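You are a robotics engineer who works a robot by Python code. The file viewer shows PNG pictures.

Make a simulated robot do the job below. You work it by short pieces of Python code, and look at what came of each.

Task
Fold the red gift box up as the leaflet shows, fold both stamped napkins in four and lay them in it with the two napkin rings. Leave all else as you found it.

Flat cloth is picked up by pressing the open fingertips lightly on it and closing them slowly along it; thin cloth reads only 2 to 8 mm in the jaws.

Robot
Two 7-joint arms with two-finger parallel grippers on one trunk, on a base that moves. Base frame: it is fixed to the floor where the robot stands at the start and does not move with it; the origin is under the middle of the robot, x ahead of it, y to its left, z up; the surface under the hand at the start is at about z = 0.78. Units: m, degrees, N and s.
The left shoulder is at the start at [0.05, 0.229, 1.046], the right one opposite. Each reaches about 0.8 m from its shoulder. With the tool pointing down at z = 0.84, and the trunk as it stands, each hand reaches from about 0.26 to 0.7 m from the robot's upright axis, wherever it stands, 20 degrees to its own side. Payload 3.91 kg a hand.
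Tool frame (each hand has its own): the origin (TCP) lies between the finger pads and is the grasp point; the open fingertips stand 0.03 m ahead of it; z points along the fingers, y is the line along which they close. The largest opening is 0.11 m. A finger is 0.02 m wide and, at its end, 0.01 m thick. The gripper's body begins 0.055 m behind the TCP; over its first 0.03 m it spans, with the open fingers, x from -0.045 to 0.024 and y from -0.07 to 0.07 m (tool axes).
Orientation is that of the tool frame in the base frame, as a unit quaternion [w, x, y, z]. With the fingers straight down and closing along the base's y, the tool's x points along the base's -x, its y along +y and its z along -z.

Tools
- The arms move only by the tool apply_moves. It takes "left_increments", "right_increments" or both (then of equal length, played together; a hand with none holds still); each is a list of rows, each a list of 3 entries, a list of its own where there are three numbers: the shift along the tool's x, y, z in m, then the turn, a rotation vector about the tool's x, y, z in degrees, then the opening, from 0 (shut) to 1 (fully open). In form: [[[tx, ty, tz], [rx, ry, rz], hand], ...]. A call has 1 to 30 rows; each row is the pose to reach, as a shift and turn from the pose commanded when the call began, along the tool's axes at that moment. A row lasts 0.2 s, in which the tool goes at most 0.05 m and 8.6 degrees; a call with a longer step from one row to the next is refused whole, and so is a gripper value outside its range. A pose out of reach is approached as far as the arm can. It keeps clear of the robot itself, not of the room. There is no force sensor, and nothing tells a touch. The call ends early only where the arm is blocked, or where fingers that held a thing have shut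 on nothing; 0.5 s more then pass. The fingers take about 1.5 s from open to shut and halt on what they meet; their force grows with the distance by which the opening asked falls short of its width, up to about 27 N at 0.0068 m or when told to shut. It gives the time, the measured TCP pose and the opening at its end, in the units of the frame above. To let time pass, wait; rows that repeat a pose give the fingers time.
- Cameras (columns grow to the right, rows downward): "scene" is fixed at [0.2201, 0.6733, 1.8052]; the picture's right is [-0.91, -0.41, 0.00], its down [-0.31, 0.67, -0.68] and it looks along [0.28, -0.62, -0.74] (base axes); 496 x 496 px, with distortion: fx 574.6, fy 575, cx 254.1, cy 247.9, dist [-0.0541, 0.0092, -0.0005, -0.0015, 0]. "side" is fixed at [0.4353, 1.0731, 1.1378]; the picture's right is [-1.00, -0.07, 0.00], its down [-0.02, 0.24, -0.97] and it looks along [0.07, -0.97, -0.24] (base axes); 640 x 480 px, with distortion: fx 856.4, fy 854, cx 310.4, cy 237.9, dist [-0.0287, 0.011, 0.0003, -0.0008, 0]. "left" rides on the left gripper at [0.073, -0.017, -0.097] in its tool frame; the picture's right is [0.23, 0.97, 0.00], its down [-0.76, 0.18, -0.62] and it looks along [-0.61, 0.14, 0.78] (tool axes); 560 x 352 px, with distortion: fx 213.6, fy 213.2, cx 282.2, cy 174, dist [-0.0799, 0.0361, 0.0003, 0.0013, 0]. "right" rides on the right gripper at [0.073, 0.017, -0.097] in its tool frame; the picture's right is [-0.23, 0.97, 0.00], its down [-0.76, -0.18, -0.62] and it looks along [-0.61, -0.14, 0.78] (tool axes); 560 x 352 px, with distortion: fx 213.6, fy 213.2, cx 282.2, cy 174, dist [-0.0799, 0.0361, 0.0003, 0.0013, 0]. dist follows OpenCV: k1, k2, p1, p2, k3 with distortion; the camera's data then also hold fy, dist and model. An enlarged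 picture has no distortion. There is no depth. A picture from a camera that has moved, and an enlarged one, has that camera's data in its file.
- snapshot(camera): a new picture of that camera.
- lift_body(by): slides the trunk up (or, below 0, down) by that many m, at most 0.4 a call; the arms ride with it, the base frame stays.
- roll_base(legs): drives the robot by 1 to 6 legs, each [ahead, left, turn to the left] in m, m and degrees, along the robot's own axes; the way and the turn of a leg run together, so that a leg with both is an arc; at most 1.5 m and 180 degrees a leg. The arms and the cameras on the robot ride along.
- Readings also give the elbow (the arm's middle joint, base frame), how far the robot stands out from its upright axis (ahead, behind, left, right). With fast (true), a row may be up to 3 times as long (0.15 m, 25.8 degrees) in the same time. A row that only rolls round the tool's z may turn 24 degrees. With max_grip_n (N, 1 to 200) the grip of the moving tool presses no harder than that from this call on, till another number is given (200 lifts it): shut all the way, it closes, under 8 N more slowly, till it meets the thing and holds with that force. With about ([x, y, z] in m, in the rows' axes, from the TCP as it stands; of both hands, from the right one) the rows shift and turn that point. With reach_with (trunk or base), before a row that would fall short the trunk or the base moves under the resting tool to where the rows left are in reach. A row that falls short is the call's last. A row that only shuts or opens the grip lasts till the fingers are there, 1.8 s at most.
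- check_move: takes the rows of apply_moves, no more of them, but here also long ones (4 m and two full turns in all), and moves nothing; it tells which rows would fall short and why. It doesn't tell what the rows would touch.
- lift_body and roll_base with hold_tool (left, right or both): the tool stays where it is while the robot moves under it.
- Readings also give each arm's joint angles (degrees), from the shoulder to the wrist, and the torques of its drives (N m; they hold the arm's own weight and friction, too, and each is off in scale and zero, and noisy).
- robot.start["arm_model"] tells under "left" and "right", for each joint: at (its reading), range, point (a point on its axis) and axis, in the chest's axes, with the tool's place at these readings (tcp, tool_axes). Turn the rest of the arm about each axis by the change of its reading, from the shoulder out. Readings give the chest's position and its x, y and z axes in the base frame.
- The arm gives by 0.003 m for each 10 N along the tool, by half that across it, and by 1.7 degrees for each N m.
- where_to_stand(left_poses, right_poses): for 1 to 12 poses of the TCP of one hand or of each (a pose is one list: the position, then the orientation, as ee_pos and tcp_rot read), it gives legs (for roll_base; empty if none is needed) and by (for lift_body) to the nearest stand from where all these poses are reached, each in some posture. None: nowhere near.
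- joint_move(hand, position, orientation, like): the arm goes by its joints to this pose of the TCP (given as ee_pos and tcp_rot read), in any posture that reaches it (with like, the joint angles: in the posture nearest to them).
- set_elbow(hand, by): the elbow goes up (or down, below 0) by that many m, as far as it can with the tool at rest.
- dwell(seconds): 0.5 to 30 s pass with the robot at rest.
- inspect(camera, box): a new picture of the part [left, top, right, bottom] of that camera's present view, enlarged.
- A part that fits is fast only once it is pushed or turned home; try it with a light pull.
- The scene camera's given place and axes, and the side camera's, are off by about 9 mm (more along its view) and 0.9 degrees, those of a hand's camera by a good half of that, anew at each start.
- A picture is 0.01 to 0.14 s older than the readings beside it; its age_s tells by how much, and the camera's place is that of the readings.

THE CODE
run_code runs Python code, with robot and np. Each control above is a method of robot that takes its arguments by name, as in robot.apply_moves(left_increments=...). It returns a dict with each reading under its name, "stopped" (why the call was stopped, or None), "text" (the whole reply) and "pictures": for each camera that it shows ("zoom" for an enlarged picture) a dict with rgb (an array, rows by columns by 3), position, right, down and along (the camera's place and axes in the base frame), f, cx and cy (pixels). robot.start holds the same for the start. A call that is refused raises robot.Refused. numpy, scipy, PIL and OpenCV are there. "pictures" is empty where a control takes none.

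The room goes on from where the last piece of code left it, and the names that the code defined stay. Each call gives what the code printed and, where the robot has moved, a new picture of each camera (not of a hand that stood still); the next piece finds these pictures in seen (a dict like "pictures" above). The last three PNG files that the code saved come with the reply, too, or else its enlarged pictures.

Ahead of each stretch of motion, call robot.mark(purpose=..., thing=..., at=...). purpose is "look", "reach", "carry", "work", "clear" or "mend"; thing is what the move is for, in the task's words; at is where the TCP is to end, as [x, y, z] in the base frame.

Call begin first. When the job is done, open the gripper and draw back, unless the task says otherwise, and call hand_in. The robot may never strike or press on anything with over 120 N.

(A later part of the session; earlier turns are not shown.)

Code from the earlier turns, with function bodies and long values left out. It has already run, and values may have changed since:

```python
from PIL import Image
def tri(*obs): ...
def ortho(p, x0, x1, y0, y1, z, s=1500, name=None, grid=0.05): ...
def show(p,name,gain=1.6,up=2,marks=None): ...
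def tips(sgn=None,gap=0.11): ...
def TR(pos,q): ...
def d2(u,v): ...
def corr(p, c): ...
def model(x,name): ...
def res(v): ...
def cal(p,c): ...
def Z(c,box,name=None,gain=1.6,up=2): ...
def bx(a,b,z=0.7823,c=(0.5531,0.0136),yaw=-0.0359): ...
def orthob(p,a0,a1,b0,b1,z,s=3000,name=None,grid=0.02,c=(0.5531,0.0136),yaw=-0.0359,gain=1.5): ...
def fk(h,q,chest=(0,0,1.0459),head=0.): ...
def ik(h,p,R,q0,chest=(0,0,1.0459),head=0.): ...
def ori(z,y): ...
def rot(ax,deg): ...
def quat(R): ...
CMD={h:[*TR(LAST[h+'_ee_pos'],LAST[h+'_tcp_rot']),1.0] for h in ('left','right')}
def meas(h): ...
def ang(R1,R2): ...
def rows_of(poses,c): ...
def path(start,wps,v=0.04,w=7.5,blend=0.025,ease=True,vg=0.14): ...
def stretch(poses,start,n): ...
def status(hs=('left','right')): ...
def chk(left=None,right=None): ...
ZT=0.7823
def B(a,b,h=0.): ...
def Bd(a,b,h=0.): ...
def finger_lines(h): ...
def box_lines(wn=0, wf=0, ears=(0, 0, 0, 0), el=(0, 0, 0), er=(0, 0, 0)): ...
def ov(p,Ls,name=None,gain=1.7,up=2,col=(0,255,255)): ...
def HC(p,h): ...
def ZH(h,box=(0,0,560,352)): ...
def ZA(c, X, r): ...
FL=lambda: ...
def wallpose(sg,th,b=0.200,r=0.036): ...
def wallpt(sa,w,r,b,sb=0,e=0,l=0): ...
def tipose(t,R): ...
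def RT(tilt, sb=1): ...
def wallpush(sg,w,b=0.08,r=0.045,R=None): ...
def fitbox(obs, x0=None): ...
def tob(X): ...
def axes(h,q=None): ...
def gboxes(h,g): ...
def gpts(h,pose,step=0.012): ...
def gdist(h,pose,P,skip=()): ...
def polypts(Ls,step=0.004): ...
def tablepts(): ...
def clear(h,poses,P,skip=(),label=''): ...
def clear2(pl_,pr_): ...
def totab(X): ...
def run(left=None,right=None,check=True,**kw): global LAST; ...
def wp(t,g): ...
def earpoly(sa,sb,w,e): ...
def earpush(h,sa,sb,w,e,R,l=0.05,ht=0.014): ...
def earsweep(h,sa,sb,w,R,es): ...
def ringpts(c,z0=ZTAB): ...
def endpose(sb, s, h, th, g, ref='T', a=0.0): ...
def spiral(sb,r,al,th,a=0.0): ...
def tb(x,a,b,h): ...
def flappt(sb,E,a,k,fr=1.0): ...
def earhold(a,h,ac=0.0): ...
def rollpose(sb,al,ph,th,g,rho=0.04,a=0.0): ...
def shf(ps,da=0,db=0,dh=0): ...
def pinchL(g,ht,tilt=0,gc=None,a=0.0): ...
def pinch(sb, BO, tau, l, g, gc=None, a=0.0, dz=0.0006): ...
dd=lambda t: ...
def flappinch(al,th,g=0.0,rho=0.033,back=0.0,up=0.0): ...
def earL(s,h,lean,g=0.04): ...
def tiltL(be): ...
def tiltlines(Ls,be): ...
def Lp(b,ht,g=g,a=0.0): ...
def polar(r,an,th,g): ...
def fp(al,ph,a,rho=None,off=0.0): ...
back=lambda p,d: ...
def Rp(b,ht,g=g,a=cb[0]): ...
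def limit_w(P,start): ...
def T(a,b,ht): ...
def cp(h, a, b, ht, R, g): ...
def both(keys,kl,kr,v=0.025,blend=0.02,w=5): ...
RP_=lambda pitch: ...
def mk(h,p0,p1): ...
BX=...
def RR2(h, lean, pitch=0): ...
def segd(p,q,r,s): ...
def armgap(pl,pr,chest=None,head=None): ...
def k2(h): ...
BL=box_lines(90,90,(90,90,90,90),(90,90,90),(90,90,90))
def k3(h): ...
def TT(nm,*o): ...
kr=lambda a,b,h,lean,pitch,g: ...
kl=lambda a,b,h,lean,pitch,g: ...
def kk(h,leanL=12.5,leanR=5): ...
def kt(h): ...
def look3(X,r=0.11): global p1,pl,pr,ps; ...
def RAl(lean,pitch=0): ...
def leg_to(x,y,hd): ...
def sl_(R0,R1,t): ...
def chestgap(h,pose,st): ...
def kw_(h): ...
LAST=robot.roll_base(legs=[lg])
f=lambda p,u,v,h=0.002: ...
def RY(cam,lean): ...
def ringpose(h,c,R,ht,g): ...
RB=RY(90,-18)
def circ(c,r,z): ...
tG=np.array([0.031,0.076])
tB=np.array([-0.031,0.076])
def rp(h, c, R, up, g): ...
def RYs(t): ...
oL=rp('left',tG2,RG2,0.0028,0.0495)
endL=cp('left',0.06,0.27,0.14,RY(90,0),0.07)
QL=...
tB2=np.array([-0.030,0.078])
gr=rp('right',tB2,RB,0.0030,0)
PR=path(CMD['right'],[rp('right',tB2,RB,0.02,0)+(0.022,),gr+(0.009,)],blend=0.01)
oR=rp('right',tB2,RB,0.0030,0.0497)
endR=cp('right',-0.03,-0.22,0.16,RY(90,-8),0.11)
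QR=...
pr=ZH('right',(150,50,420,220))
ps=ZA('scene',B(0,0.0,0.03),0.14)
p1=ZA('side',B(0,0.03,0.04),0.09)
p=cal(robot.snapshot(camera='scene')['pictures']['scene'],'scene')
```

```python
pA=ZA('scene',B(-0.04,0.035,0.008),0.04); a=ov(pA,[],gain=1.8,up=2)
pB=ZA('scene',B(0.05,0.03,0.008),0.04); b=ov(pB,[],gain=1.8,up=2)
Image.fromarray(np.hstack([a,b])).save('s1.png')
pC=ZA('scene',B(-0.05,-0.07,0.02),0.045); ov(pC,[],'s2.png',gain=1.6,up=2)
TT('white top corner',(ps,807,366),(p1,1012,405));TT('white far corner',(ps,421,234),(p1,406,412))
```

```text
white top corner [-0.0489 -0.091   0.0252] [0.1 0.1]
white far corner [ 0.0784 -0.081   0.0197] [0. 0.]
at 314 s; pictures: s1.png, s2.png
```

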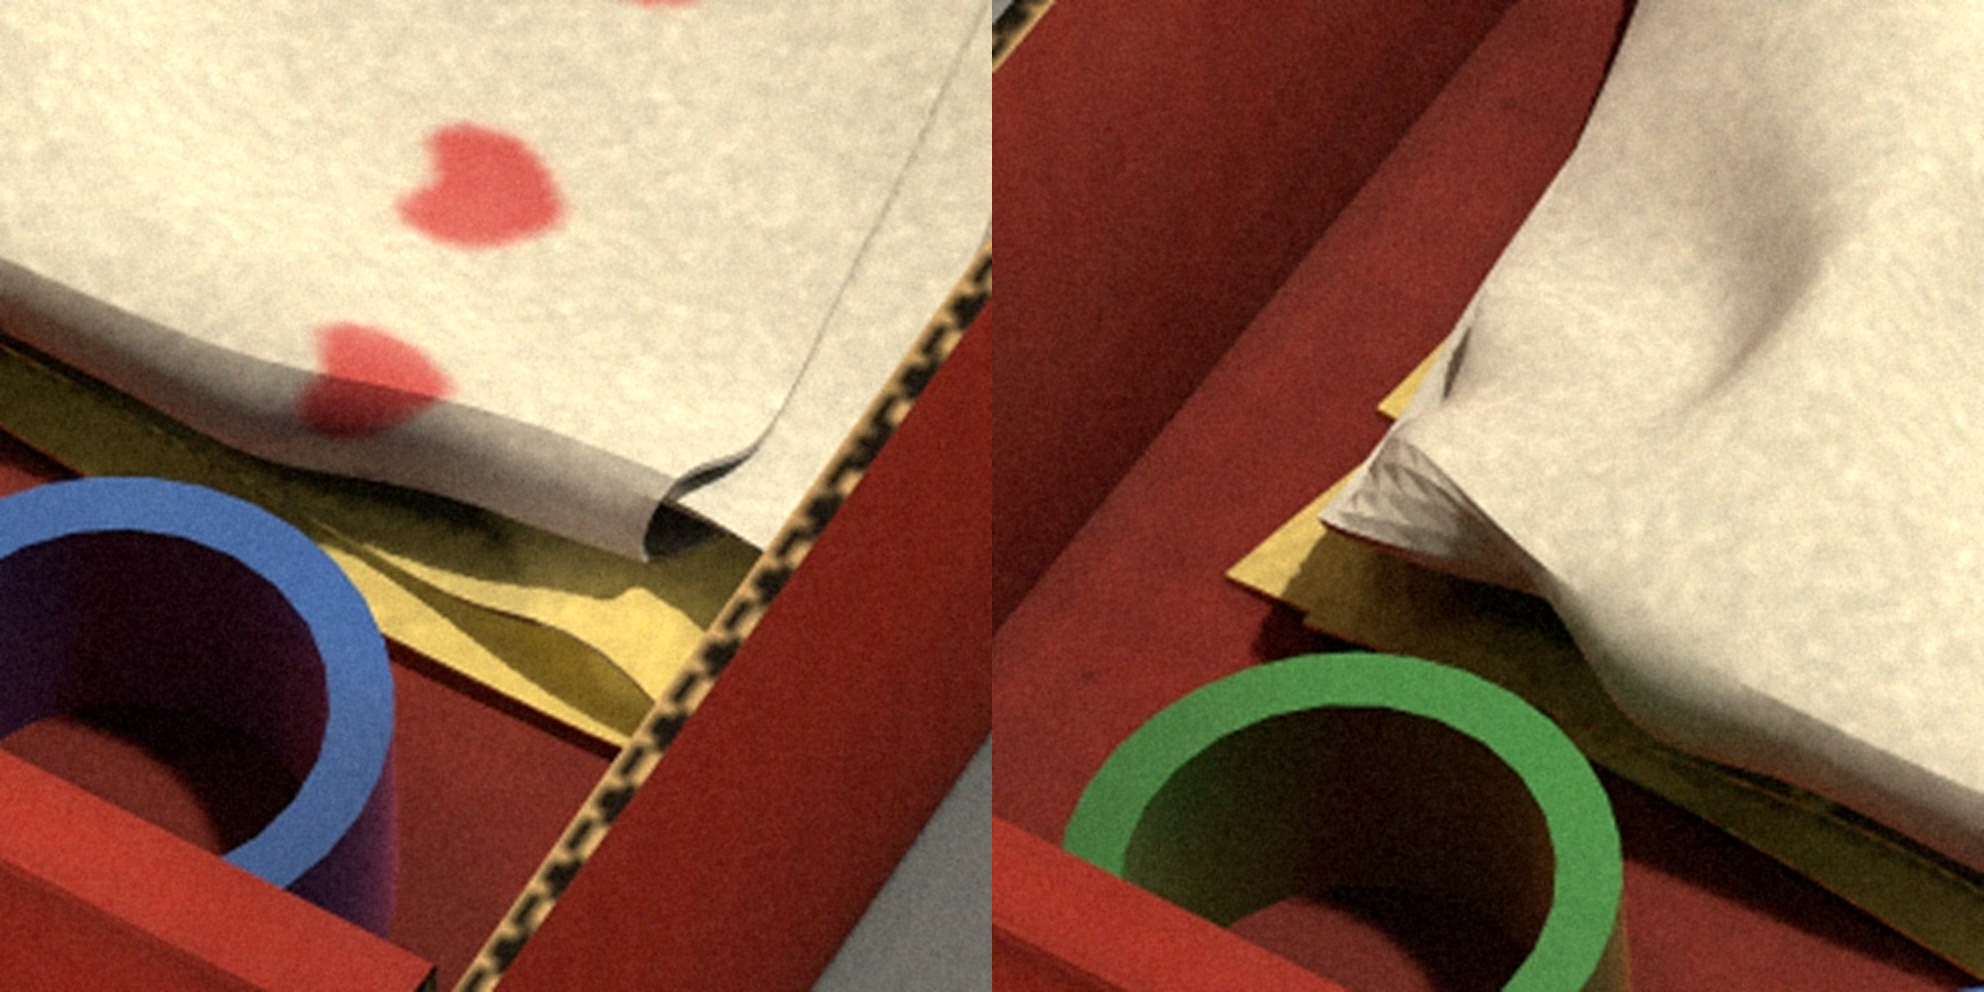

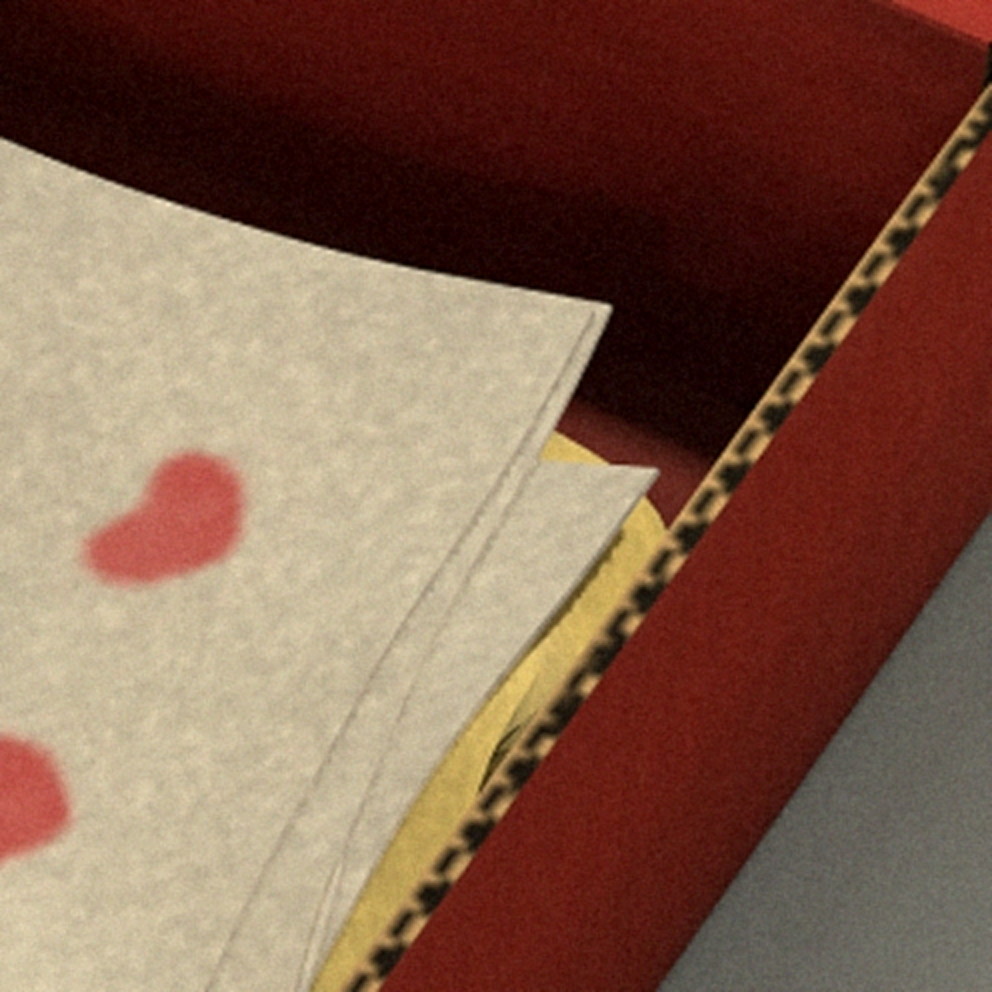

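Request:
hand_in()

```text
Handed in.
```

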